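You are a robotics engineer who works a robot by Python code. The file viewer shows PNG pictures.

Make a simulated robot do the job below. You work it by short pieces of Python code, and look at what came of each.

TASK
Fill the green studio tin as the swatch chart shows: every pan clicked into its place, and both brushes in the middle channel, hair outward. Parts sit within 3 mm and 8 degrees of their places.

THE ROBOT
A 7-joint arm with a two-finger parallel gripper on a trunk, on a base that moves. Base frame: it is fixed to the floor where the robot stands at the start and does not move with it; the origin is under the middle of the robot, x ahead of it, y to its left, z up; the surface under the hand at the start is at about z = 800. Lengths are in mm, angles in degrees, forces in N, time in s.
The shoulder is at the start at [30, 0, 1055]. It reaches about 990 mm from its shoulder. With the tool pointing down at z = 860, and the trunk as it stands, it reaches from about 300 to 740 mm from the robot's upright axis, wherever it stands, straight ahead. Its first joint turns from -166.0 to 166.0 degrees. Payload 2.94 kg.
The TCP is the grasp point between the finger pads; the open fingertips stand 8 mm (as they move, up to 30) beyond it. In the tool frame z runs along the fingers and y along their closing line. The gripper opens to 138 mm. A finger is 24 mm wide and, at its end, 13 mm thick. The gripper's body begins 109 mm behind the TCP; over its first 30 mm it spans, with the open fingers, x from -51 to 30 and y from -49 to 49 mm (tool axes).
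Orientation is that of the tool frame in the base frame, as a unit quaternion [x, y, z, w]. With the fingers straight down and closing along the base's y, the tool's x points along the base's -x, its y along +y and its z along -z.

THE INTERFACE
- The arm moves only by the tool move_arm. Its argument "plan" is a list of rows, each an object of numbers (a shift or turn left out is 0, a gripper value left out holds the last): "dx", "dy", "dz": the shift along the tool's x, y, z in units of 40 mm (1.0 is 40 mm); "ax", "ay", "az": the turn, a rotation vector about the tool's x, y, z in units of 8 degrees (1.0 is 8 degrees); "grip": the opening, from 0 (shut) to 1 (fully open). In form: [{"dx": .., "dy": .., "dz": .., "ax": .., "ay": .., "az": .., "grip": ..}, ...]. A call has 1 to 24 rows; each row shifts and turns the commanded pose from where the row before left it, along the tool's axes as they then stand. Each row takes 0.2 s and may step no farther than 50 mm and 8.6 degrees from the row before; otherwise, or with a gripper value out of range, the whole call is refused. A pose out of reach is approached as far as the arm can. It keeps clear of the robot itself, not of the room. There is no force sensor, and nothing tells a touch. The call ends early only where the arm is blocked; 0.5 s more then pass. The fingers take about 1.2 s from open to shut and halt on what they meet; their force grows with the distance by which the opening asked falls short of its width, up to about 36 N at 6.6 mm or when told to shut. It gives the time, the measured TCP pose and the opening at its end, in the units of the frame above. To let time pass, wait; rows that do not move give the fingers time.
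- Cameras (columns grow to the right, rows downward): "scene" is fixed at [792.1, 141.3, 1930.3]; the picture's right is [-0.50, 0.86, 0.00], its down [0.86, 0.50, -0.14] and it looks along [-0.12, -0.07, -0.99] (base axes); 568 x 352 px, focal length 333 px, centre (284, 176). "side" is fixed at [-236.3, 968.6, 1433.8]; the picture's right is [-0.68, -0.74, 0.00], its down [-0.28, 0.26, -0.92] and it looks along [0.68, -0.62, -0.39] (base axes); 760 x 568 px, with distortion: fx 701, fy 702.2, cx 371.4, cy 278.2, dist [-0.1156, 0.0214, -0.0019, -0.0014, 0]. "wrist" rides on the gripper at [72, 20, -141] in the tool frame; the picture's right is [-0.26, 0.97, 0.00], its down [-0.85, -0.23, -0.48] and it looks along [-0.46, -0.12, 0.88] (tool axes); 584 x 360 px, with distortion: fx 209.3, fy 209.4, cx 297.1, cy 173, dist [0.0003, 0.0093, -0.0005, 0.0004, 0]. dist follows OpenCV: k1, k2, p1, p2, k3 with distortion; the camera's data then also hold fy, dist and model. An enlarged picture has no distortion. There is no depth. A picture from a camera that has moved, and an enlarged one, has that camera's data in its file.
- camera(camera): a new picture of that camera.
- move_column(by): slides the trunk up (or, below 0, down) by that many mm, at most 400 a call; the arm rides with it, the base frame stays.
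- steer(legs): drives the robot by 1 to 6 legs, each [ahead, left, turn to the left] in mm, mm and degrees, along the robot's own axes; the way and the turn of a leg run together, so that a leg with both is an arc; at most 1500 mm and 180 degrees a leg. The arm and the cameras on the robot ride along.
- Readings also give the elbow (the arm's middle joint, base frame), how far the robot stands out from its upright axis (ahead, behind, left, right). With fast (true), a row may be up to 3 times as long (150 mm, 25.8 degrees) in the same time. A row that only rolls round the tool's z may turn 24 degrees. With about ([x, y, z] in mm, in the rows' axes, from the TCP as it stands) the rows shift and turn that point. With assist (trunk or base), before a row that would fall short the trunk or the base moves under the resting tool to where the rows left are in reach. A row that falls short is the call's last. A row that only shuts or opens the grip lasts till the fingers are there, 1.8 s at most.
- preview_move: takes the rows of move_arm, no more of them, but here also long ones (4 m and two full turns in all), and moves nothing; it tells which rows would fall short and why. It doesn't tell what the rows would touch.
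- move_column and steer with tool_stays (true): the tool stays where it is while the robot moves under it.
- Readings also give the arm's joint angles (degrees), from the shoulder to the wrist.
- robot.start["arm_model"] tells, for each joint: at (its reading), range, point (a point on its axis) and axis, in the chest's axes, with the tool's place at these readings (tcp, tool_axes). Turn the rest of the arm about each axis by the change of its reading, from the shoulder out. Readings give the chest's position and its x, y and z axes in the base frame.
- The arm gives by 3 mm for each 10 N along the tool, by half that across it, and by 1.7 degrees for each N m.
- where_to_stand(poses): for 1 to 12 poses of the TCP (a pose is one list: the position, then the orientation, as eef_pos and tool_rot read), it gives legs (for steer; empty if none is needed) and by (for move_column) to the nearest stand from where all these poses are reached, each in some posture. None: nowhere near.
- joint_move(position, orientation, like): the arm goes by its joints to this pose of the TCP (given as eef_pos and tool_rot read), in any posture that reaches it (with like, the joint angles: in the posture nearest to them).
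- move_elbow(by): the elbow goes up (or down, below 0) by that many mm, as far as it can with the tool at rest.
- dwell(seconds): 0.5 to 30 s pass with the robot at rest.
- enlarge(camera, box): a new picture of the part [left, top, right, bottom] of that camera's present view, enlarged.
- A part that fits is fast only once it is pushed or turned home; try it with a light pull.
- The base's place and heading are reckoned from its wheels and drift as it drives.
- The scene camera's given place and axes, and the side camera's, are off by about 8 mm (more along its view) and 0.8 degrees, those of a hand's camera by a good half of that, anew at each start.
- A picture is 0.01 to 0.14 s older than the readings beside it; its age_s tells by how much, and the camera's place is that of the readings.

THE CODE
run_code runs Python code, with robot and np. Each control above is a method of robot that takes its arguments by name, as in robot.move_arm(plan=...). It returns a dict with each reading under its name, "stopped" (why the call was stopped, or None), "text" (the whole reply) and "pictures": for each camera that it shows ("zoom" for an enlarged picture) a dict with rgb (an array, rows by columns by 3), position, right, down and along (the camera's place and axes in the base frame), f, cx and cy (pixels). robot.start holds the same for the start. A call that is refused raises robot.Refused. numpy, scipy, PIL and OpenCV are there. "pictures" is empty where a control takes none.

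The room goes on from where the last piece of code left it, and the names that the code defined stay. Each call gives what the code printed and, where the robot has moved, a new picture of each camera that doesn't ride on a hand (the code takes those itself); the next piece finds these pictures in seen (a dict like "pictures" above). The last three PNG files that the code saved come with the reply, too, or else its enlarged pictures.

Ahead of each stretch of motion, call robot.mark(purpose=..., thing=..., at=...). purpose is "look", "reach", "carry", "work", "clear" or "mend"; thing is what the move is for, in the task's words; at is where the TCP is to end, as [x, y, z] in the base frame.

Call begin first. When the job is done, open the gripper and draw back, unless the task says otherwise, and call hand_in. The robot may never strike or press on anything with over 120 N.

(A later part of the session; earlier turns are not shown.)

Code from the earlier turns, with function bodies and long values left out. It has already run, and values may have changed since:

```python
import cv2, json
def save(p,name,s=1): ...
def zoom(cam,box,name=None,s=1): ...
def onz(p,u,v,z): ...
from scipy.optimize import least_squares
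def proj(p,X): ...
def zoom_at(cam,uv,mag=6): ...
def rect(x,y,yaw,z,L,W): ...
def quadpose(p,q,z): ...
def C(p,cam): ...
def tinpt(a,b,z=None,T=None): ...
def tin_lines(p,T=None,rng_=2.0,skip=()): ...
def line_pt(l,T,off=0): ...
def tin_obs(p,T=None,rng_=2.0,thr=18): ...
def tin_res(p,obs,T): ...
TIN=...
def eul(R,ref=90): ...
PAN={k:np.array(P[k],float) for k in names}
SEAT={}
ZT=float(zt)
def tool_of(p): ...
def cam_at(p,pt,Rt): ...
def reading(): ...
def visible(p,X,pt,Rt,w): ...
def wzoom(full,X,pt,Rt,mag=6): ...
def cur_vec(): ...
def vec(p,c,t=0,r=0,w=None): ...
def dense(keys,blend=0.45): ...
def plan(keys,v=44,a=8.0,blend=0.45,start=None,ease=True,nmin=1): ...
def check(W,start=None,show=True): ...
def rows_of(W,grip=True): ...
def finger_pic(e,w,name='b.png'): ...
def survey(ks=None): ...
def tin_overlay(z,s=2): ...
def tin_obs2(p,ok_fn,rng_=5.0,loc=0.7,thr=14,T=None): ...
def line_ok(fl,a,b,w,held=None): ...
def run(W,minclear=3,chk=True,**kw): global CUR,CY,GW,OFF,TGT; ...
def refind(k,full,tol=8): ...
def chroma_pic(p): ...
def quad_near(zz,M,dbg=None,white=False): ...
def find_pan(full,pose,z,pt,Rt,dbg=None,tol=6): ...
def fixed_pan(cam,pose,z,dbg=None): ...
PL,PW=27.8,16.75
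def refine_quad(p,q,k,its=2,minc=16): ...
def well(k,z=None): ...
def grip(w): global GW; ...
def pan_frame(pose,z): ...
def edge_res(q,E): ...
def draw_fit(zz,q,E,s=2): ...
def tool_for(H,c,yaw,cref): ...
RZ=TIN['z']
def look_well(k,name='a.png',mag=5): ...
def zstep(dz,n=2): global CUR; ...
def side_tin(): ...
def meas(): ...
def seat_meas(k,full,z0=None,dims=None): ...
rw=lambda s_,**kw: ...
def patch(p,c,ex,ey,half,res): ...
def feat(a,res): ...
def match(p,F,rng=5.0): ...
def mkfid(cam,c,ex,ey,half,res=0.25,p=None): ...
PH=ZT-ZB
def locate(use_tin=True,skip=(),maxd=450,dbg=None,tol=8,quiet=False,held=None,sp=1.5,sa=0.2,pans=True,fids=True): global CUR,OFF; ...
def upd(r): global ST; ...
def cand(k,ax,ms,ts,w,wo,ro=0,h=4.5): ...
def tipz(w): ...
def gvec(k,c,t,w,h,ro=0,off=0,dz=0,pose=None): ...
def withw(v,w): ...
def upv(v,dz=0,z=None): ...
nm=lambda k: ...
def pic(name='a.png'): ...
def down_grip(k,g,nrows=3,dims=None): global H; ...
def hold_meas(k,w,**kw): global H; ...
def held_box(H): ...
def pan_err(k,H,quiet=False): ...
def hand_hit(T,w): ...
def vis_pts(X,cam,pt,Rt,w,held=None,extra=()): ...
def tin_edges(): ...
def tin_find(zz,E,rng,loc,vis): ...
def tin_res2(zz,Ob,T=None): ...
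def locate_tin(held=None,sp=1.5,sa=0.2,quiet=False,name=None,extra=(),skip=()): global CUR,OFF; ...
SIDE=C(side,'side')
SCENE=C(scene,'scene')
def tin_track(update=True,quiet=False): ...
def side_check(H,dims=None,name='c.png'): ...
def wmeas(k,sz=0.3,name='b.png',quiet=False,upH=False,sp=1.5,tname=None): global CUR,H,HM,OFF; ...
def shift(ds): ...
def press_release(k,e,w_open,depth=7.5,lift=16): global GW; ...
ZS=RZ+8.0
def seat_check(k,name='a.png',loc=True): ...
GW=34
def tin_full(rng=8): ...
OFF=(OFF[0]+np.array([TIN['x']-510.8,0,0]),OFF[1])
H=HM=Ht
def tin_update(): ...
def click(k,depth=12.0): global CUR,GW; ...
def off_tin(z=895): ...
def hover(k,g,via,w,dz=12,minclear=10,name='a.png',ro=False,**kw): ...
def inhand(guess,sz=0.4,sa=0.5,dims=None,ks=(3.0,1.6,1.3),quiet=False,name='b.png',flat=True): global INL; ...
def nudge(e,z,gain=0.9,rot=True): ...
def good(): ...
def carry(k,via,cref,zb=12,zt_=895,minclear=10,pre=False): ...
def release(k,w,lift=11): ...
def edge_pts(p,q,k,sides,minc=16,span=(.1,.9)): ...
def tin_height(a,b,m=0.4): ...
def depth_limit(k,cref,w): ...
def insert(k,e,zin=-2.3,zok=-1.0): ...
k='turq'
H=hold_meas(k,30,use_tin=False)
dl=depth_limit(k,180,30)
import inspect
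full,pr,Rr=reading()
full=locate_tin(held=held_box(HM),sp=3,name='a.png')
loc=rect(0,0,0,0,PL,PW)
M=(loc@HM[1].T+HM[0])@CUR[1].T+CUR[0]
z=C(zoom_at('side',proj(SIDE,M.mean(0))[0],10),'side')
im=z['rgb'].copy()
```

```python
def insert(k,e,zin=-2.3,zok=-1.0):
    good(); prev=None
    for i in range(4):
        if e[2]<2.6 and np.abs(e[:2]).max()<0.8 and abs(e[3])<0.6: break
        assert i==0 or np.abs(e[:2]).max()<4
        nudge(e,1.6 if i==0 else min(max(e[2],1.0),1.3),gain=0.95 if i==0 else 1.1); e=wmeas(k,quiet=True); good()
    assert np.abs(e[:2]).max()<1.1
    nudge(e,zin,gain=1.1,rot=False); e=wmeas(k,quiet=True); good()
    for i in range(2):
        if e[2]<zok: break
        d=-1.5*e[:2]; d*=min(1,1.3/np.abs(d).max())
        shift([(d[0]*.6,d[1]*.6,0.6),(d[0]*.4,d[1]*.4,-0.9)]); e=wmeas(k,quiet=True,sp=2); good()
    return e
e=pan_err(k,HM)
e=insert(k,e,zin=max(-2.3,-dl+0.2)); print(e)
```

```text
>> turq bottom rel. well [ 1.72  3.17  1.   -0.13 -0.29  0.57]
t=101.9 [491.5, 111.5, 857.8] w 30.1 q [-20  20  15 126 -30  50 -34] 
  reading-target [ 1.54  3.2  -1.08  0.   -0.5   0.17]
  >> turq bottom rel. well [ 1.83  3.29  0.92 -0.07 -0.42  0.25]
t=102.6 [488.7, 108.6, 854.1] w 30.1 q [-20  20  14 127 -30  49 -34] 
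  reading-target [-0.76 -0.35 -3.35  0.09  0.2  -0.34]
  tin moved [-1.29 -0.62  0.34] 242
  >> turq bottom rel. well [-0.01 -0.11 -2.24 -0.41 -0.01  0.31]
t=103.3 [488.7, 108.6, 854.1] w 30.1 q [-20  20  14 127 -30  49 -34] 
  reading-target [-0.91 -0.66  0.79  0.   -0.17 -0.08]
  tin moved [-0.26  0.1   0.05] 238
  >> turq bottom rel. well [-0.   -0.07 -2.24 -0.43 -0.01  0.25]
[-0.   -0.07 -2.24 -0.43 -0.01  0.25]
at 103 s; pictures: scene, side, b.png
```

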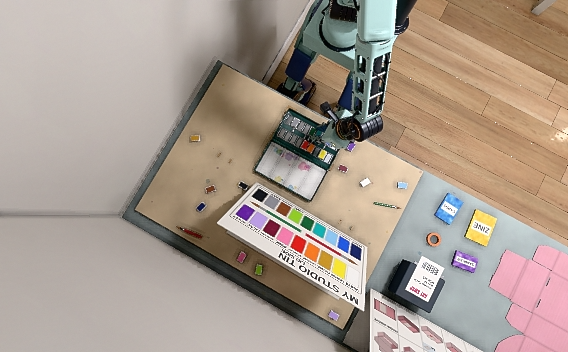

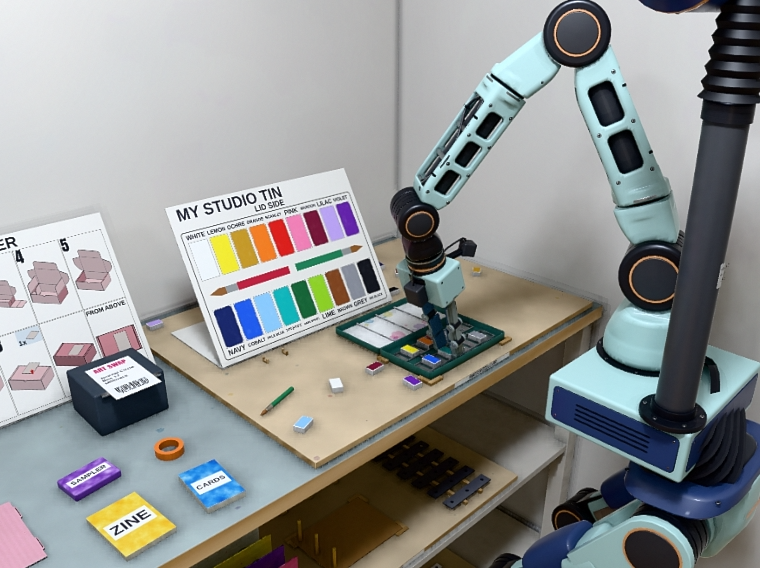

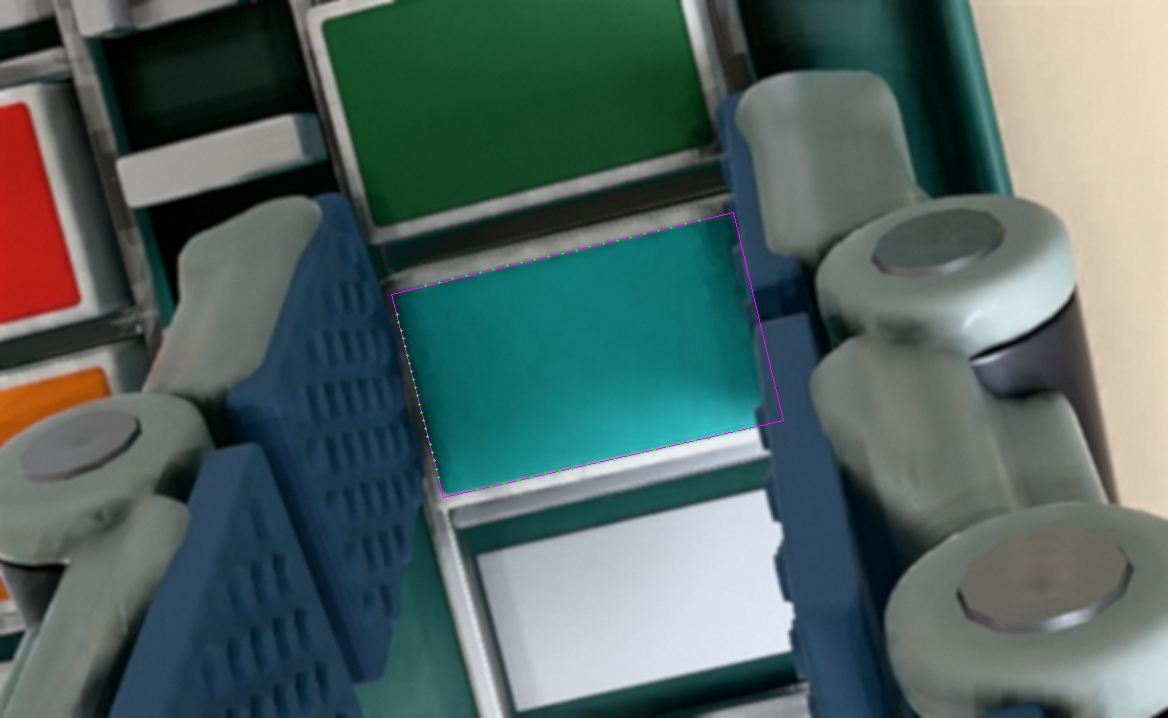

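```python
src=inspect.getsource(locate_tin).replace("global OFF,CUR","global OFF,CUR,TINQ").replace("    if not quiet: print('  located'","    TINQ=int((np.abs(rr)<0.3).sum())+15*len(obs)\n    if not quiet: print('  located'")
exec(src,globals()); SRC={'locate_tin':src}
def locate_tin_ms(held=None,sp=2.5,**kw):
    global OFF,CUR
    sv=OFF; full=cam_at(reading()[0],*CUR); v=CUR[0]+CUR[1]@[0,0,25.]-full['position']; v/=np.linalg.norm(v); res=[]
    for d in [np.zeros(3),v*5,-v*5,v*10,[3,0,0],[-3,0,0],[0,3,0],[0,-3,0]]:
        OFF=(sv[0]+np.array(d,float),sv[1])
        try: locate_tin(held=held,sp=4,quiet=True,**kw); res.append((TINQ,OFF,CUR))
        except Exception as ex: pass
    res.sort(key=lambda r:-r[0]); print('  starts',[(r[0],np.round(r[2][0]-res[0][2][0],1).tolist()) for r in res[:8:2]])
    OFF,CUR=res[0][1:]; print('  vs dead reckoning',OFF[0]+OFF[1]@reading()[1]-(sv[0]+sv[1]@reading()[1]))
def carry(k,via,cref,zb=14,zt_=895,minclear=10,pre=False):
    robot.mark(purpose='carry',thing=nm(k),at=list(tool_for(H,well(k,ZS),TIN['yaw'],cref)[:3]))
    tg=tool_for(H,well(k,RZ+PH+zb),TIN['yaw'],cref); W=plan(list(via)+[upv(tg,z=max(zt_,tg[2]+22)),tg])
    if pre:
        t=robot.preview_move(plan=rows_of(W)[:24])['text']; print(t); assert 'every row' in t
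    run(W,minclear=minclear); locate_tin_ms(held_box(H)); e=wmeas(k,upH=True,sp=1.5); assert TINQ>110,TINQ
    return e
release(k,35); click(k)
```

```text
t=104.1 [488.7, 106.6, 854.7] w 35.0 q [-20  20  14 127 -30  49 -34] 
t=105.0 [487.4, 105.8, 865.4] w 35.0 q [-19  19  15 127 -29  51 -35] 
  tin moved [-0.61  0.12  0.08] 235
  located [486.78 103.92 864.08] [180.92  20.71  -0.26] shift [-1.34  0.45  0.23] sd [0.15 0.21 0.27] seated 1 edges x/y 115 80 mad 0.14
  SEAT turq [('wrist', array([ 0.04,  0.04, -0.66])), ('side', array([-0.03,  0.34, -0.52]))]
t=106.7 [488.1, 103.1, 857.9] w 0.3 q [-20  20  14 127 -31  50 -34] 
  pressed; reading above contact by -1.9
at 107 s; pictures: scene, side, a.png
```

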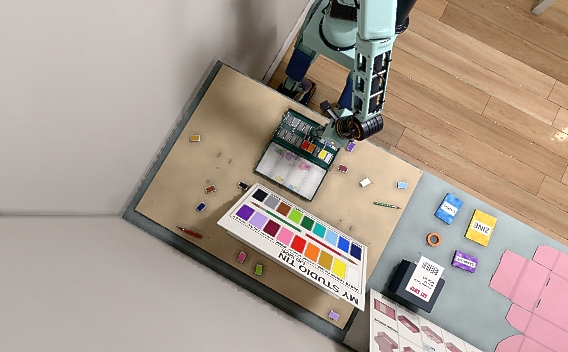

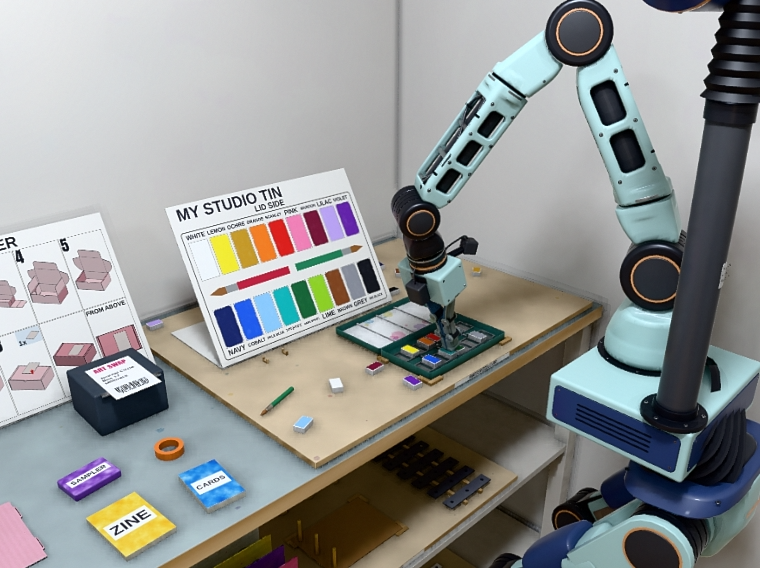

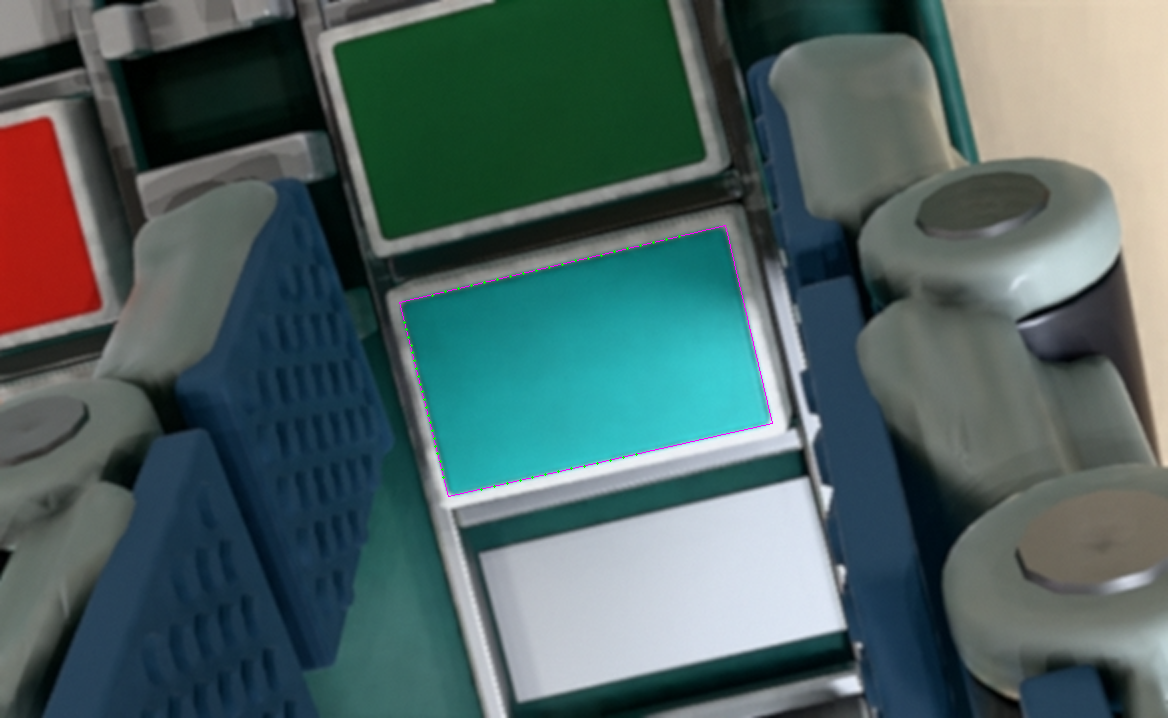

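```python
k='ochre'; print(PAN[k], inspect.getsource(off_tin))
g=gvec(k,PAN[k][2]+180,20,30,4.5); print(g)
hover(k,g,[off_tin(),vec([600,-80,905],150,20),upv(g,45)],43); print(PAN[k])
```

```text
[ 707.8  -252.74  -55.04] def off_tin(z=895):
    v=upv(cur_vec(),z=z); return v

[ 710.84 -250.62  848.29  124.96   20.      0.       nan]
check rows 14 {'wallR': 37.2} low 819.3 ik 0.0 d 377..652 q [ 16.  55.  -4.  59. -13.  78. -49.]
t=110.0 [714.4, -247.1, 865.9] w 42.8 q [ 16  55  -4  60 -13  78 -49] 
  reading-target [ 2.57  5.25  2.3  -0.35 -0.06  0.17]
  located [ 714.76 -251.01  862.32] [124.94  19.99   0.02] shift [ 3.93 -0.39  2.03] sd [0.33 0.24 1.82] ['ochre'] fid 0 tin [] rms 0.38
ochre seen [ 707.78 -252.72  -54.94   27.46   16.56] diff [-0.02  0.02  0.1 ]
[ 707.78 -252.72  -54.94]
at 110 s; pictures: scene, side, a.png
```

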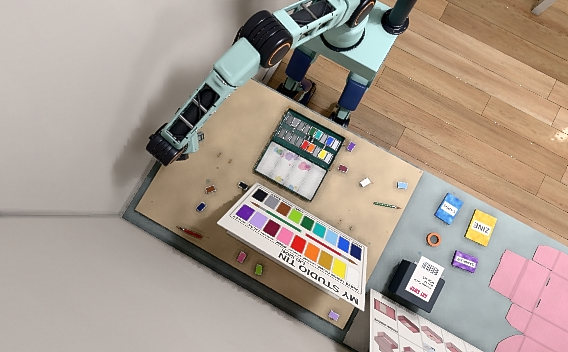

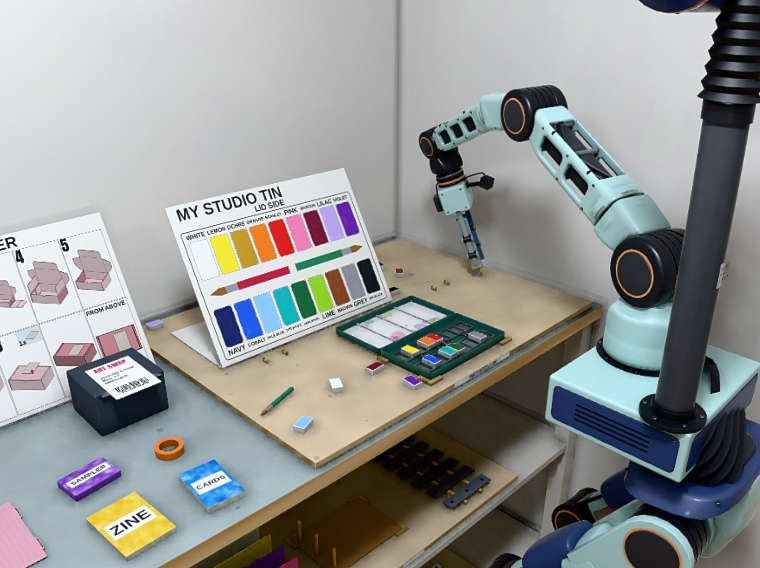

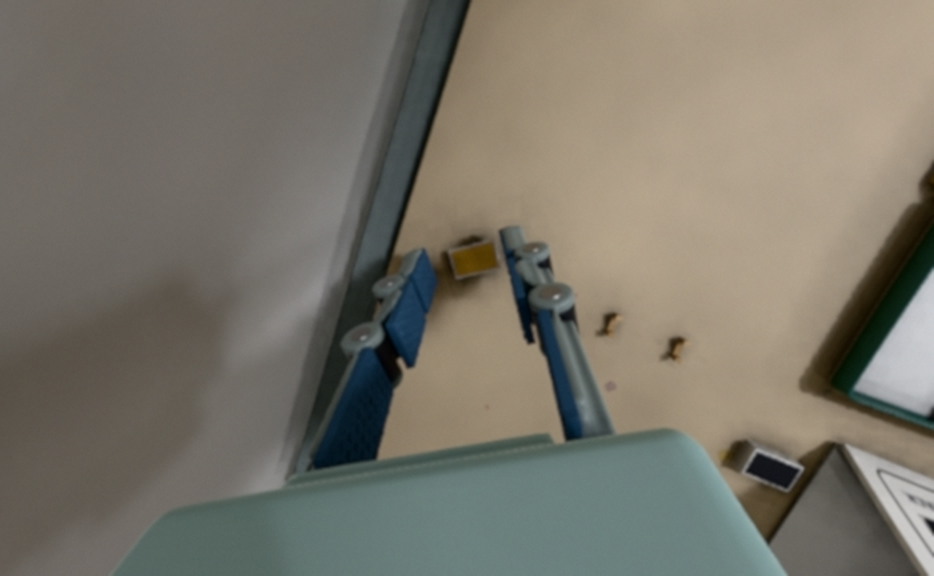

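```python
full=locate(use_tin=False,sp=6,tol=14)
print(refind(k,full))
z=C(zoom_at('side',proj(SIDE,np.r_[PAN[k][:2],ZT+10])[0],10),'side'); im=z['rgb'].copy()
e_=tipz(GW)
for s in (1,-1):
    P=np.array([[-12,s*GW/2,e_],[12,s*GW/2,e_],[12,s*(GW/2+13),e_],[-12,s*(GW/2+13),e_]])@CUR[1].T+CUR[0]
    cv2.polylines(im,[np.round(proj(z,P)*16).astype(np.int32)],True,(255,0,255),1,cv2.LINE_AA,4)
cv2.polylines(im,[np.round(proj(z,rect(*PAN[k],ZT,PL,PW))*16).astype(np.int32)],True,(255,0,255),1,cv2.LINE_AA,4)
save(im,'a.png',1.4)
```

```text
located [ 714.76 -251.01  862.32] [124.94  19.99   0.02] shift [0. 0. 0.] sd [6. 6. 6.] [] fid 0 tin [] 
ochre seen [ 707.78 -252.72  -54.94   27.46   16.56] diff [-0.  0.  0.]
[ 707.78 -252.72  -54.94]
at 110 s; pictures: a.png
```

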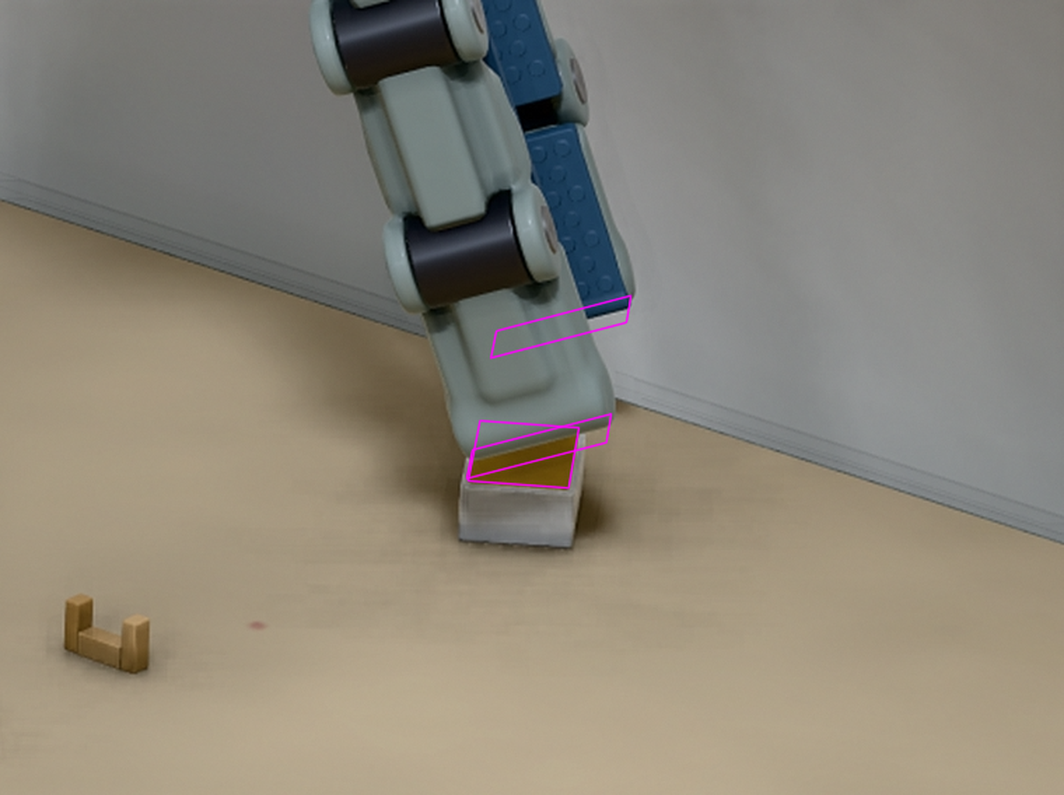

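```python
def size_fix(k,gain=0.8,z=None):
    global OFF,CUR
    z=z or ZT; full,pr,Rr=reading(); full=cam_at(full,*CUR); f=find_pan(full,PAN[k],z,*CUR)
    qp=quadpose(f[0],f[1],z); s=0.65*PL/qp[3]+0.35*PW/qp[4]; X=np.r_[qp[:2],z]; d=(full['position']-X)*(s-1)*gain
    CUR=(CUR[0]+d,CUR[1]); Ro=CUR[1]@Rr.T; OFF=(CUR[0]-Ro@pr,Ro); PAN[k]=np.array(qp[:3]); PAN[k][2]=PAN[k][2]; print('  size',qp[3:5],'fix',d)
y0=PAN[k][2]; size_fix(k,0.95); PAN[k][2]=y0
g=gvec(k,PAN[k][2]+180,20,30,4.5); down_grip(k,g); H=hold_meas(k,30,use_tin=False); dl=depth_limit(k,180,30)
```

```text
size (np.float64(27.451869676123618), np.float64(16.55576101626238)) fix [-0.33  0.13  2.44]
t=110.8 [709.0, -247.1, 848.9] w 42.8 q [ 16  55  -4  62 -13  75 -48] 
  reading-target [-1.34  0.3  -2.74  0.1  -0.08  0.06]
t=111.6 [709.0, -247.1, 848.8] w 30.0 q [ 16  55  -4  62 -13  75 -48] 
  located [ 710.72 -250.58  848.29] [124.94  19.98   0.02] shift [0. 0. 0.] sd [1.5 1.5 1.5] [] fid 0 tin [] 
  in hand [-6.58 -0.05 24.8 ] change [-1.09 -0.05 -0.94  0.08 -0.02 -0.  ] inliers [21, 21, 11]
  pan top z 822.73, lowest tip 4.0 above the pan bottom
  fingertips allow 1.9 mm (obstacle height 7.8)
at 112 s; pictures: scene, side, b.png
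```

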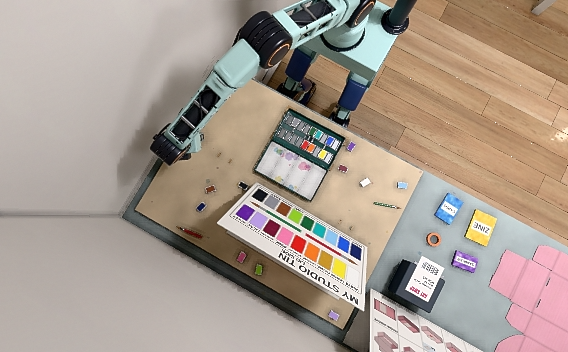

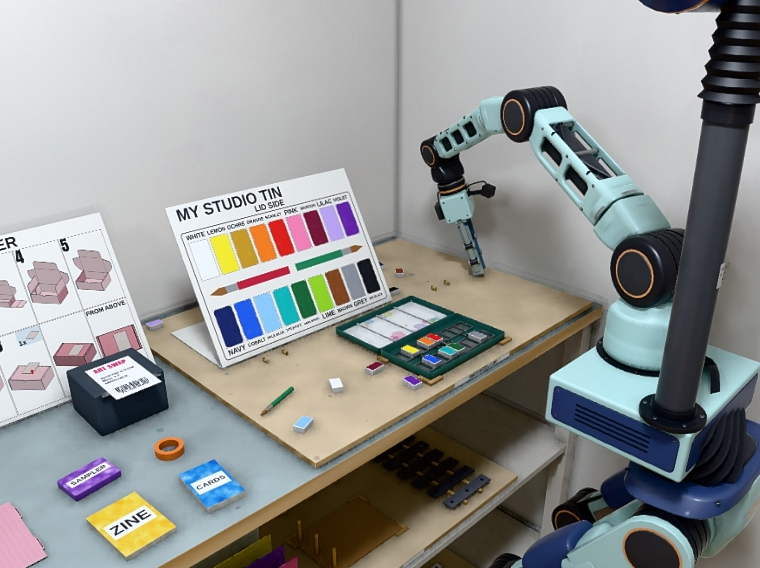

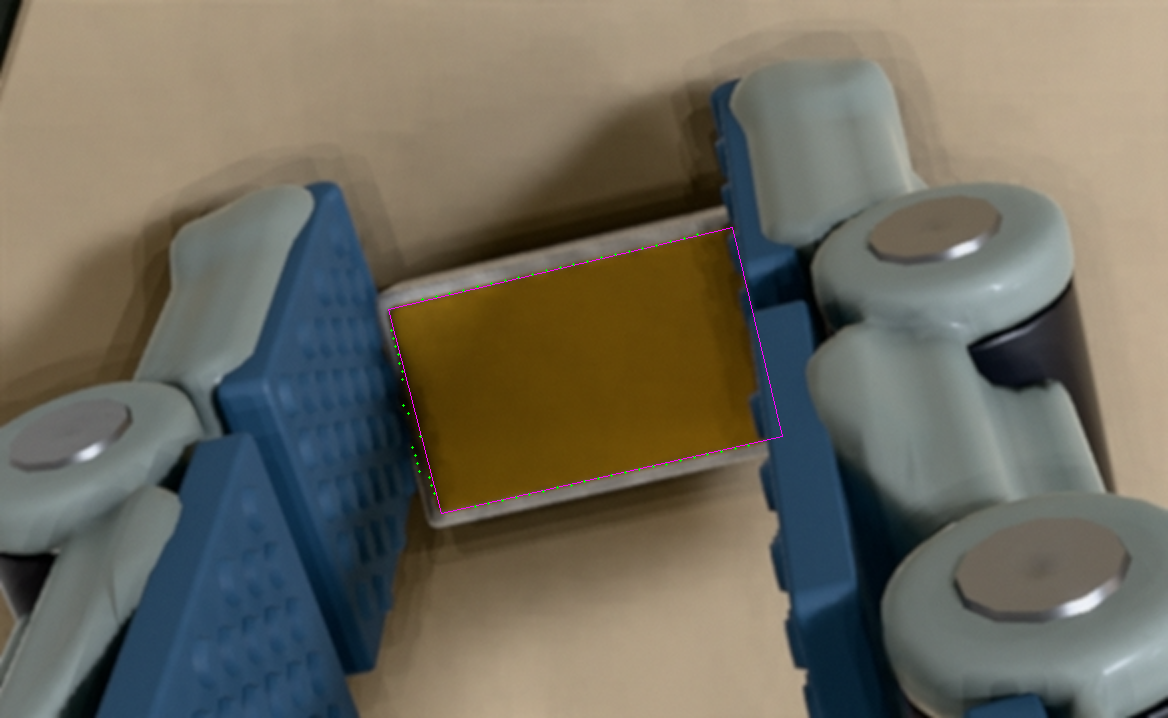

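```python
e=carry(k,[upv(cur_vec(),30),vec([620,-60,903],150,20)],180)
```

```text
check rows 12 {'wallR': 48.1} low 828.9 ik 0.0 d 433..641 q [-21.  25.  13. 116. -28.  54. -38.]
t=114.5 [537.4, 128.6, 868.1] w 30.0 q [-20  24  14 117 -28  54 -39] 
  reading-target [-1.89 -5.25  2.52  0.01 -0.24 -0.35]
  starts [(239, [0.0, 0.0, 0.0]), (239, [-0.0, -0.1, 0.1]), (234, [0.0, -0.1, 0.0]), (218, [-0.0, -0.0, 0.0])]
  vs dead reckoning [-3.18 -0.39 -2.16]
  in hand [-6.43 -0.06 24.53] change [ 0.14 -0.01 -0.27  0.08 -0.   -0.  ] inliers [21, 21, 21]
  located [536.84 127.89 867.09] [181.16  19.74  -0.06] shift [0.01 0.02 0.02] sd [0.17 0.15 0.22] seated 4 edges x/y 130 76 mad 0.15
  >> ochre bottom rel. well [-3.17 -0.25 12.15 -0.21  0.06 -0.41]
at 114 s; pictures: scene, side, b.png
```

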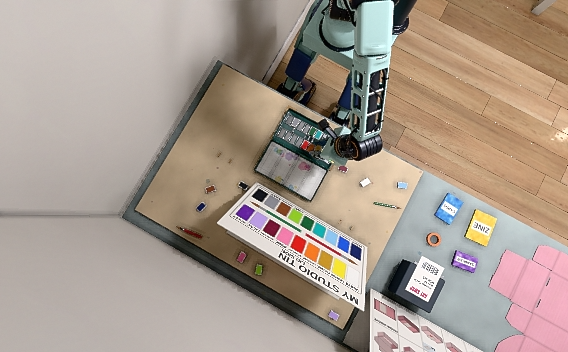

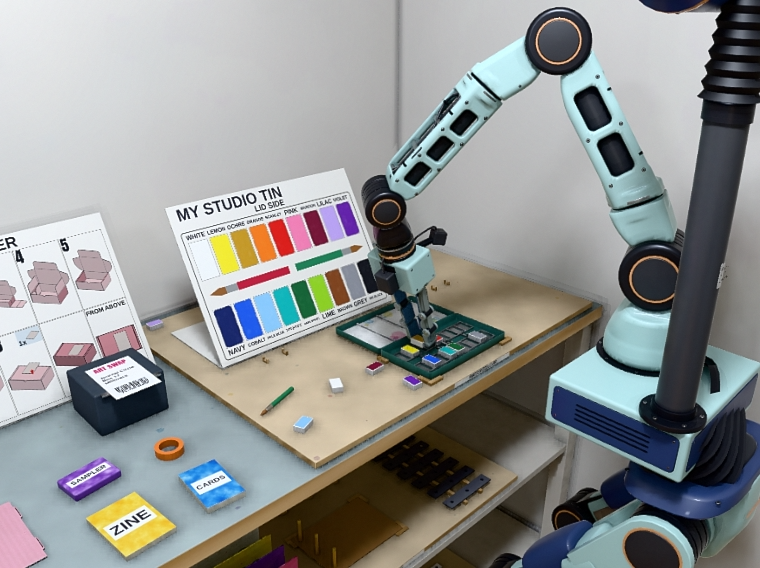

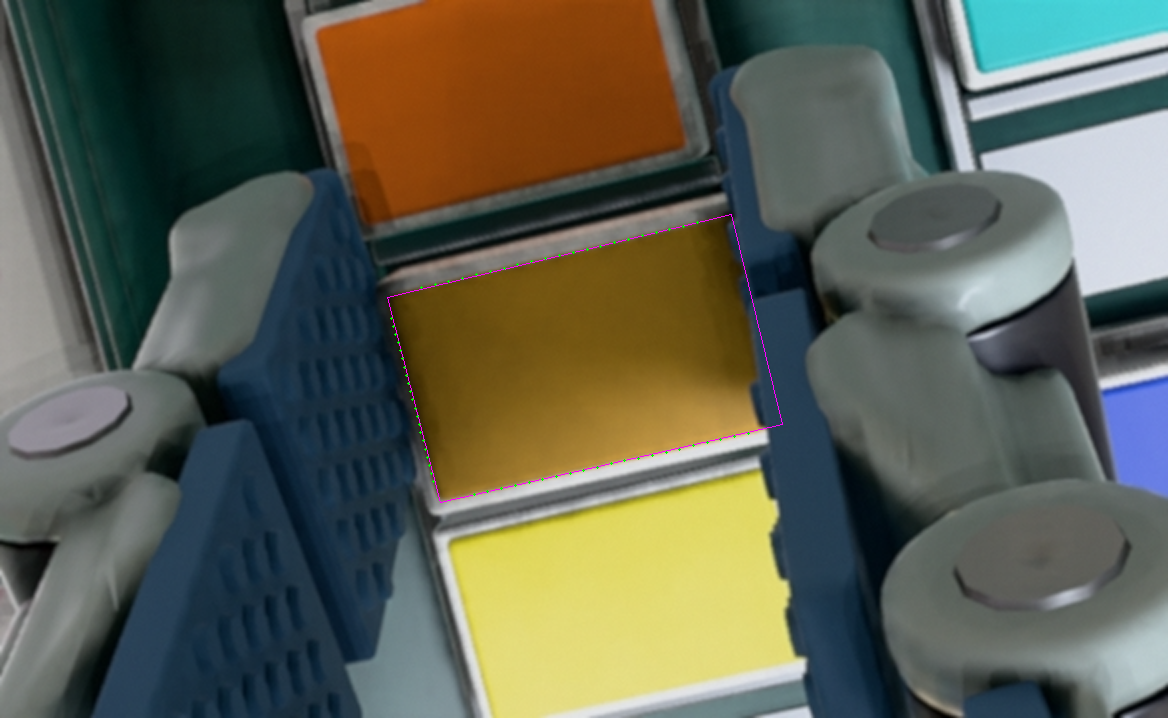

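```python
dl=depth_limit(k,180,30); e=insert(k,e,zin=max(-2.3,-dl+0.1)); print(e)
```

```text
fingertips allow 1.7 mm (obstacle height 7.8)
t=115.4 [537.4, 129.7, 856.0] w 30.0 q [-20  26  13 116 -29  53 -38] 
  reading-target [-1.47  0.24 -0.33 -0.01  0.1  -0.13]
  >> ochre bottom rel. well [-1.58  0.91  1.11 -0.32  0.07 -0.48]
t=116.0 [542.1, 128.4, 856.4] w 30.0 q [-20  26  13 116 -29  53 -38] 
  reading-target [ 0.2   0.41  0.01  0.29 -0.17 -0.1 ]
  >> ochre bottom rel. well [ 0.72  0.46  0.57  0.23  0.08 -0.52]
t=116.8 [540.9, 128.9, 853.6] w 30.0 q [-20  26  13 116 -30  53 -38] 
  reading-target [ 0.13 -0.33 -0.7  -0.08  0.09 -0.  ]
  >> ochre bottom rel. well [ 0.11 -0.42 -0.45  0.18  0.09 -0.54]
t=117.4 [540.9, 129.0, 853.4] w 30.0 q [-20  26  13 116 -30  53 -38] 
  >> ochre bottom rel. well [ 0.07 -0.4  -0.68  0.15  0.08 -0.44]
t=117.9 [540.9, 129.0, 853.2] w 30.0 q [-20  26  13 116 -30  53 -38] 
  >> ochre bottom rel. well [ 0.07 -0.39 -0.83  0.06 -0.2  -0.4 ]
[ 0.07 -0.39 -0.83  0.06 -0.2  -0.4 ]
at 118 s; pictures: scene, side, b.png
```

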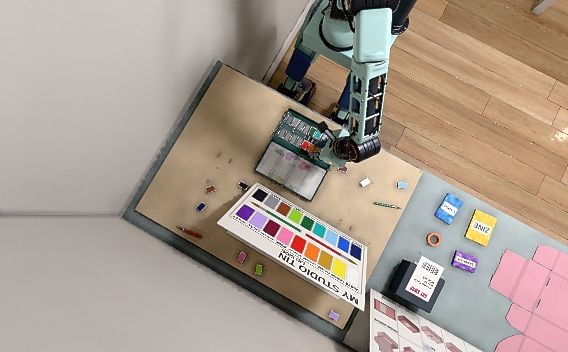

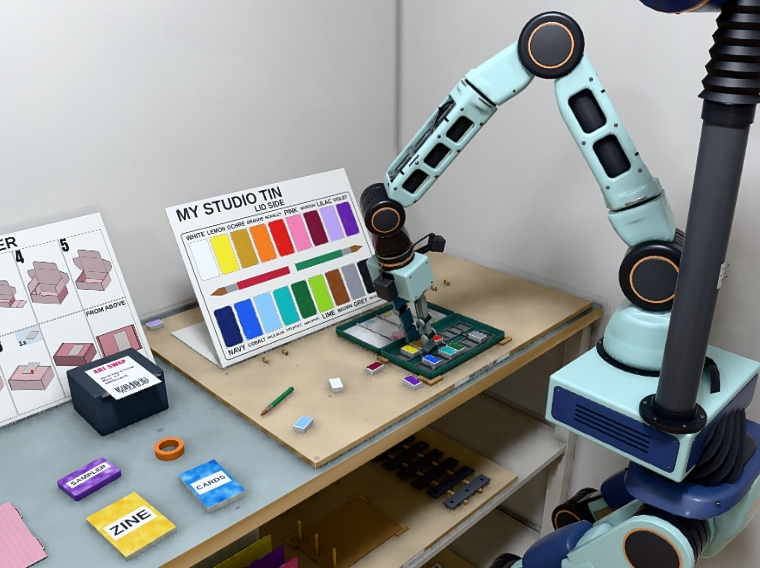

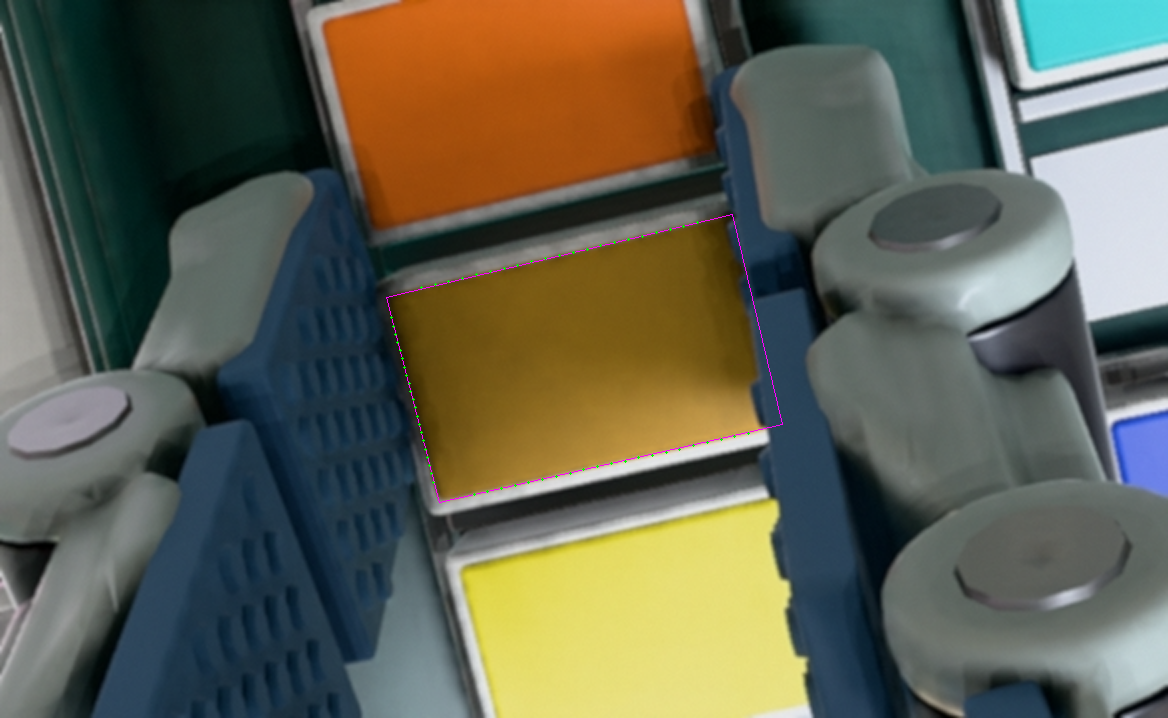

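```python
release(k,35,lift=9); click(k)
```

```text
t=118.5 [541.8, 129.1, 852.6] w 35.0 q [-20  26  13 116 -30  53 -38] 
t=119.2 [541.3, 129.2, 860.9] w 34.7 q [-20  25  13 116 -29  54 -38] 
  located [540.85 128.15 860.65] [181.29  19.82   0.19] shift [2.17 2.02 1.23] sd [0.15 0.15 0.2 ] seated 4 edges x/y 132 69 mad 0.16
  SEAT ochre [('wrist', array([ 0.43, -0.25, -0.26])), ('side', array([-0.1 ,  0.44, -0.13]))]
t=120.5 [540.8, 126.6, 858.5] w 0.1 q [-20  26  13 117 -30  53 -38] 
  pressed; reading above contact by 2.1
at 121 s; pictures: scene, side, a.png
```

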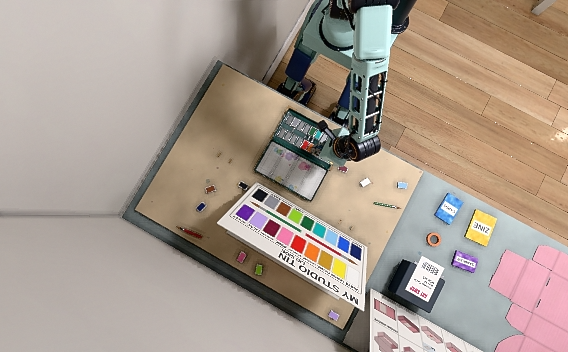

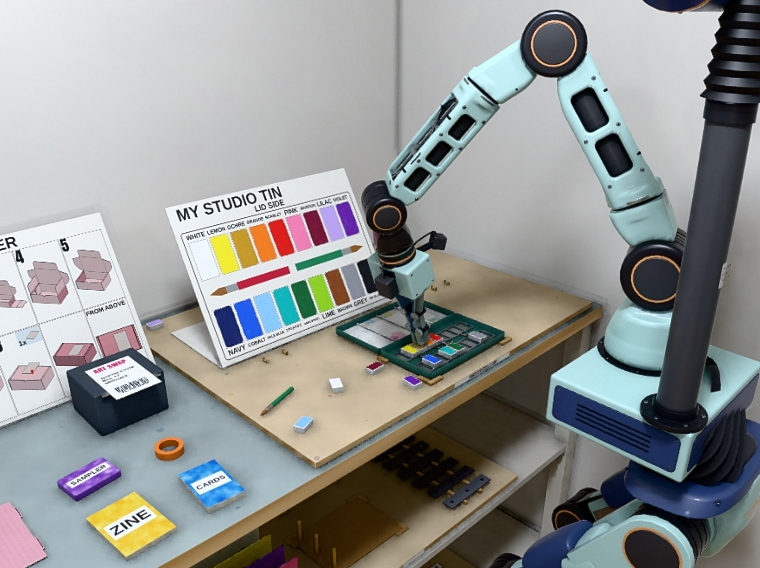

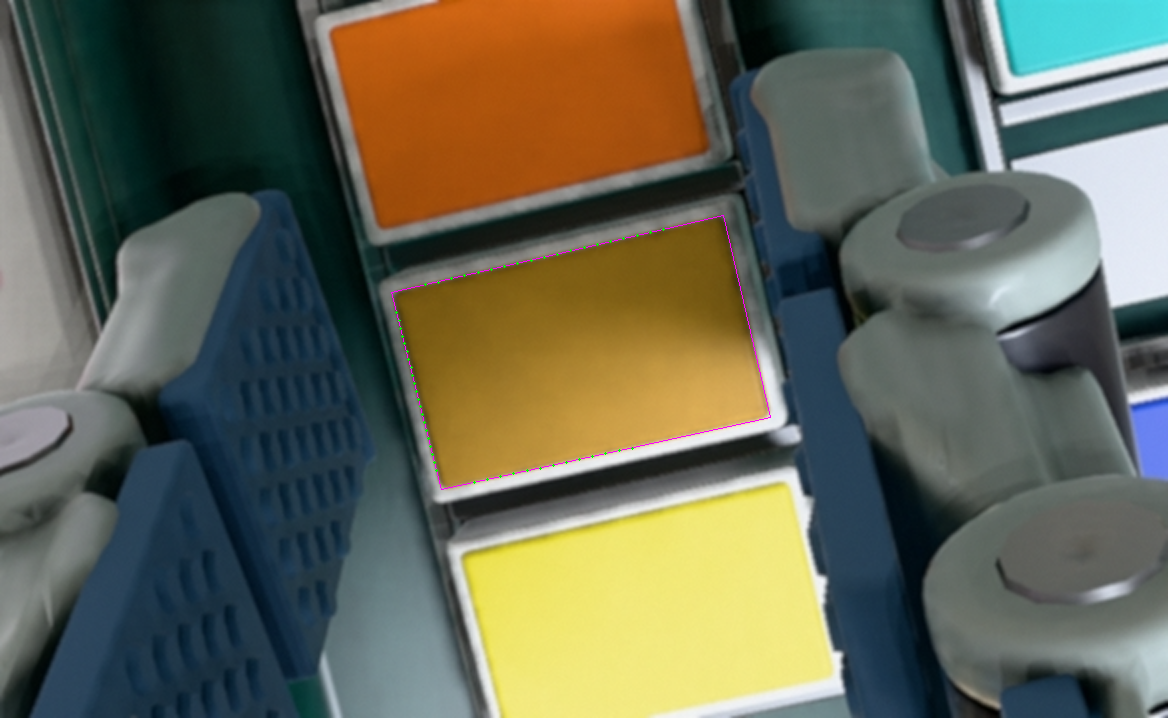

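```python
k='pblue'; print(PAN[k])
g=gvec(k,PAN[k][2]+180,20,30,4.5,off=-0.7); print(g)
hover(k,g,[off_tin(),vec([520,290,900],145,20),upv(g,45)],43,sp=3); print(PAN[k])
```

```text
[496.31 429.98 -67.62]
[500.38 431.66 848.29 112.38  20.     0.      nan]
check rows 13 {} low 819.3 ik 0.0 d 428..629 q [-42.  51.  11.  68.   1.  79.  28.]
t=123.7 [497.7, 430.4, 858.8] w 42.8 q [-42  51  11  68   0  79  28] 
  reading-target [ 2.24  1.81  0.84  0.02 -0.33 -0.09]
  located [498.69 432.53 857.78] [112.39  19.99   0.35] shift [-1.7   0.87 -2.51] sd [0.18 0.17 0.59] ['maroon', 'pblue', 'violet'] fid 2 tin [] rms 0.89
NOT FOUND pblue
Traceback (most recent call last):
  File "code86", line 3, in <module>
    hover(k,g,[off_tin(),vec([520,290,900],145,20),upv(g,45)],43,sp=3); print(PAN[k])
    ~~~~~^^^^^^^^^^^^^^^^^^^^^^^^^^^^^^^^^^^^^^^^^^^^^^^^^^^^^^^^^^^^^
  File "code63", line 22, in hover
    assert new is not None
           ^^^^^^^^^^^^^^^
AssertionError
at 124 s; pictures: scene, side, a.png
```

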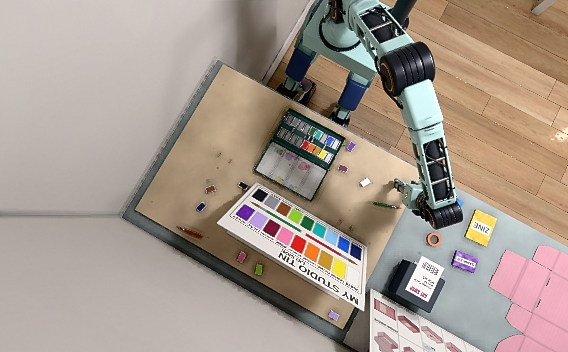

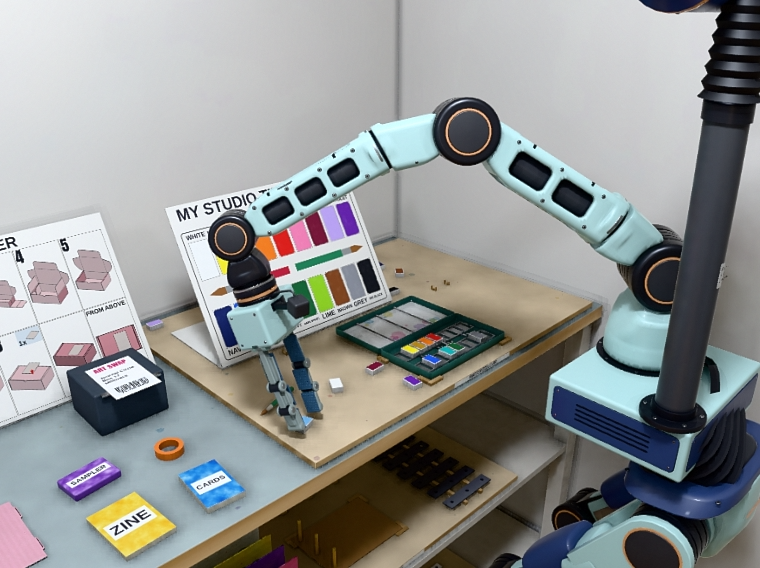

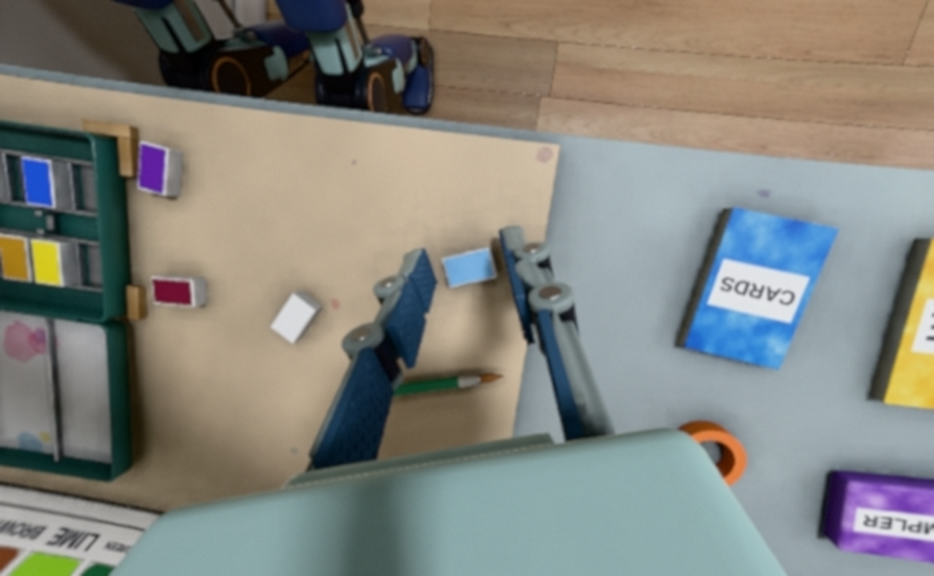

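```python
full=cam_at(reading()[0],*CUR); zz=wzoom(full,np.r_[PAN[k][:2],ZT],*CUR)
im=zz['rgb'].copy(); cv2.polylines(im,[np.round(proj(zz,rect(*PAN[k],ZT,PL,PW))*16).astype(np.int32)],True,(255,0,255),1,cv2.LINE_AA,4); save(im,'a.png',2)
zz=wzoom(full,np.r_[PAN['white'][:2],ZT],*CUR); save(zz,'b.png',2)
```

```text
at 124 s; pictures: a.png, b.png
```

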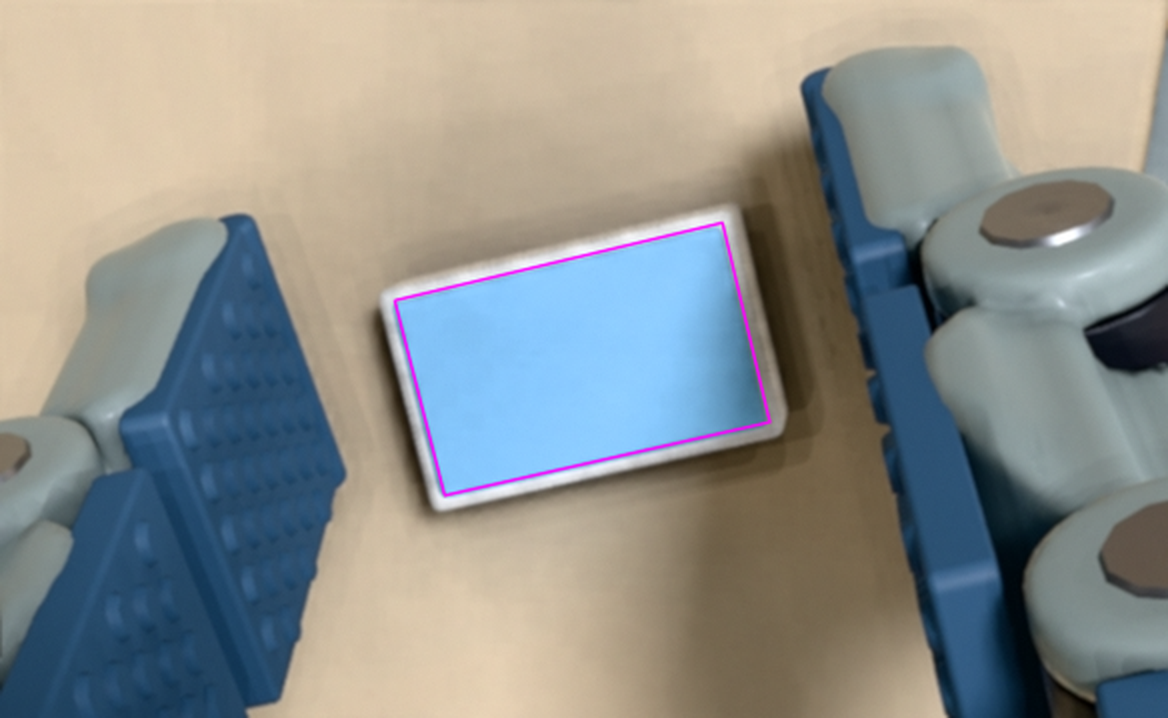

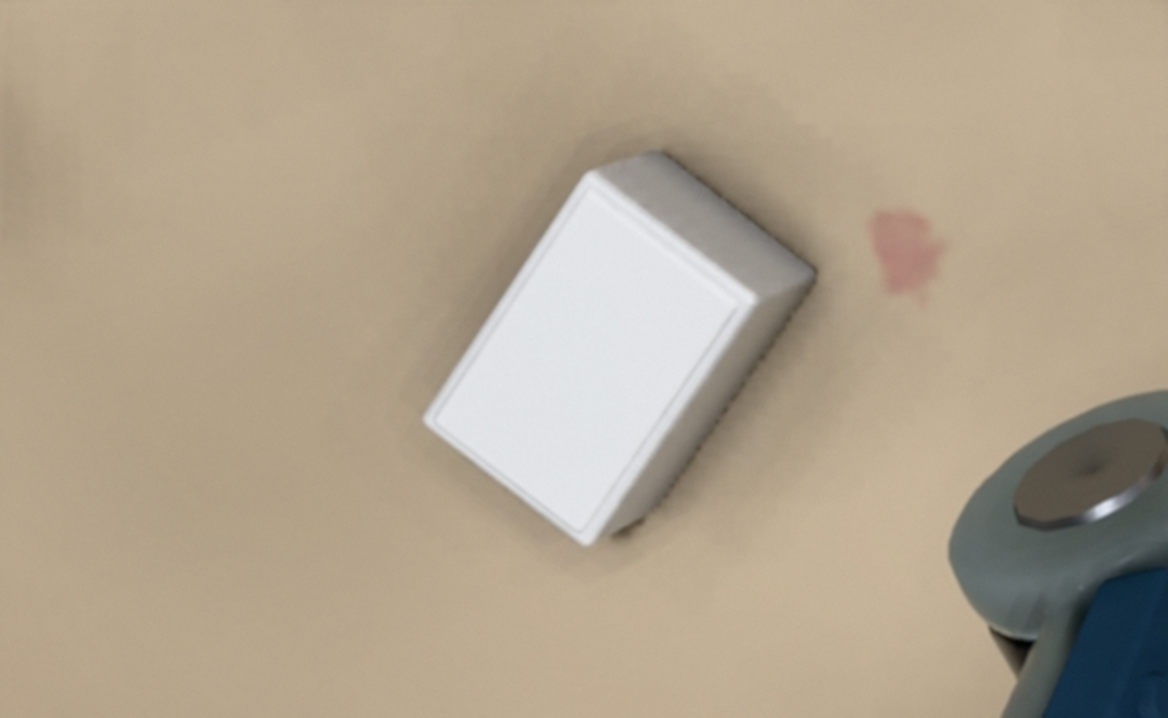

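```python
src=inspect.getsource(edge_pts).replace("p['rgb'].astype(np.float32).min(2)","EIMG(p['rgb'].astype(np.float32))"); exec(src,globals()); SRC['edge_pts']=src
E_MIN=lambda a:a.min(2)
E_CHR=lambda a:(200*a.min(2)/(a.max(2)+8)).astype(np.float32)
EIMG=E_MIN
def fit_top(zz,pose,z,dims,ks=(3,1.5,1.0),free=False,name=None):
    M=lambda x:rect(pose[0]+x[0],pose[1]+x[1],pose[2]+x[2],z,dims[0]+x[3],dims[1]+x[4]); x=np.zeros(5); sc=zz['f']/((M(x)[0]-zz['position'])@zz['along'])
    for kk in ks:
        E=edge_pts(zz,proj(zz,M(x)),kk*sc,range(4))
        x=least_squares(lambda x:np.r_[edge_res(proj(zz,M(x)),E)/sc/0.12,x/([9,9,20,2,2] if free else [9,9,20,.1,.1])],x,loss='cauchy').x
    r=edge_res(proj(zz,M(x)),E)/sc
    print('  fit',np.r_[pose+x[:3],dims+x[3:]],'inl',np.bincount([i for (i,_),r_ in zip(E,r) if abs(r_)<.3],minlength=4))
    if name: save(draw_fit(zz,proj(zz,M(x)),E),name)
    return pose+x[:3]
q=np.array([[593,170],[757,298],[587,547],[423,418]])/2.; P=np.array([onz(zz,*u,ZT+.3) for u in q]); d=P[3]-P[0]+P[2]-P[1]
p0=np.r_[P.mean(0)[:2],(np.degrees(np.arctan2(d[1],d[0]))+90)%180-90]; print(p0)
POL=-1; PAN['white']=fit_top(zz,p0,ZT+.3,np.array([29.6,18.6]),ks=(1.2,.8),free=True,name='a.png'); POL=1
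EIMG=E_CHR
zz=wzoom(full,np.r_[PAN[k][:2],ZT],*CUR); PAN[k]=fit_top(zz,PAN[k],ZT,np.array([PL,PW]),free=True)
g=gvec(k,PAN[k][2]+180,20,30,4.5,off=-0.7); down_grip(k,g); H=hold_meas(k,30,use_tin=False); dl=depth_limit(k,180,30)
```

```text
[549.52 318.49 -29.28]
  fit [549.53 318.33 -28.94  29.96  18.84] inl [21 21 21 21]
  fit [496.57 429.81 -67.72  27.95  16.89] inl [21 21 21 21]
t=124.6 [499.7, 432.3, 847.3] w 42.8 q [-42  52  11  68   0  78  28] 
  reading-target [-1.32  4.46  0.22  0.12  0.09 -0.11]
t=125.4 [499.7, 432.3, 847.3] w 30.2 q [-42  52  11  68   0  78  28] 
  located [501.05 433.5  847.89] [112.42  19.99   0.36] shift [ 0.34  2.   -0.51] sd [0.24 0.22 0.5 ] ['maroon', 'violet'] fid 2 tin [] rms 0.20
  in hand [-3.42 -0.   25.68] change [ 0.14 -0.   -0.35  0.08 -0.19  0.08] inliers [21, 21, 21]
  pan top z 822.59, lowest tip 3.6 above the pan bottom
  fingertips allow 3.0 mm (obstacle height 7.8)
at 125 s; pictures: scene, side, a.png, b.png
```

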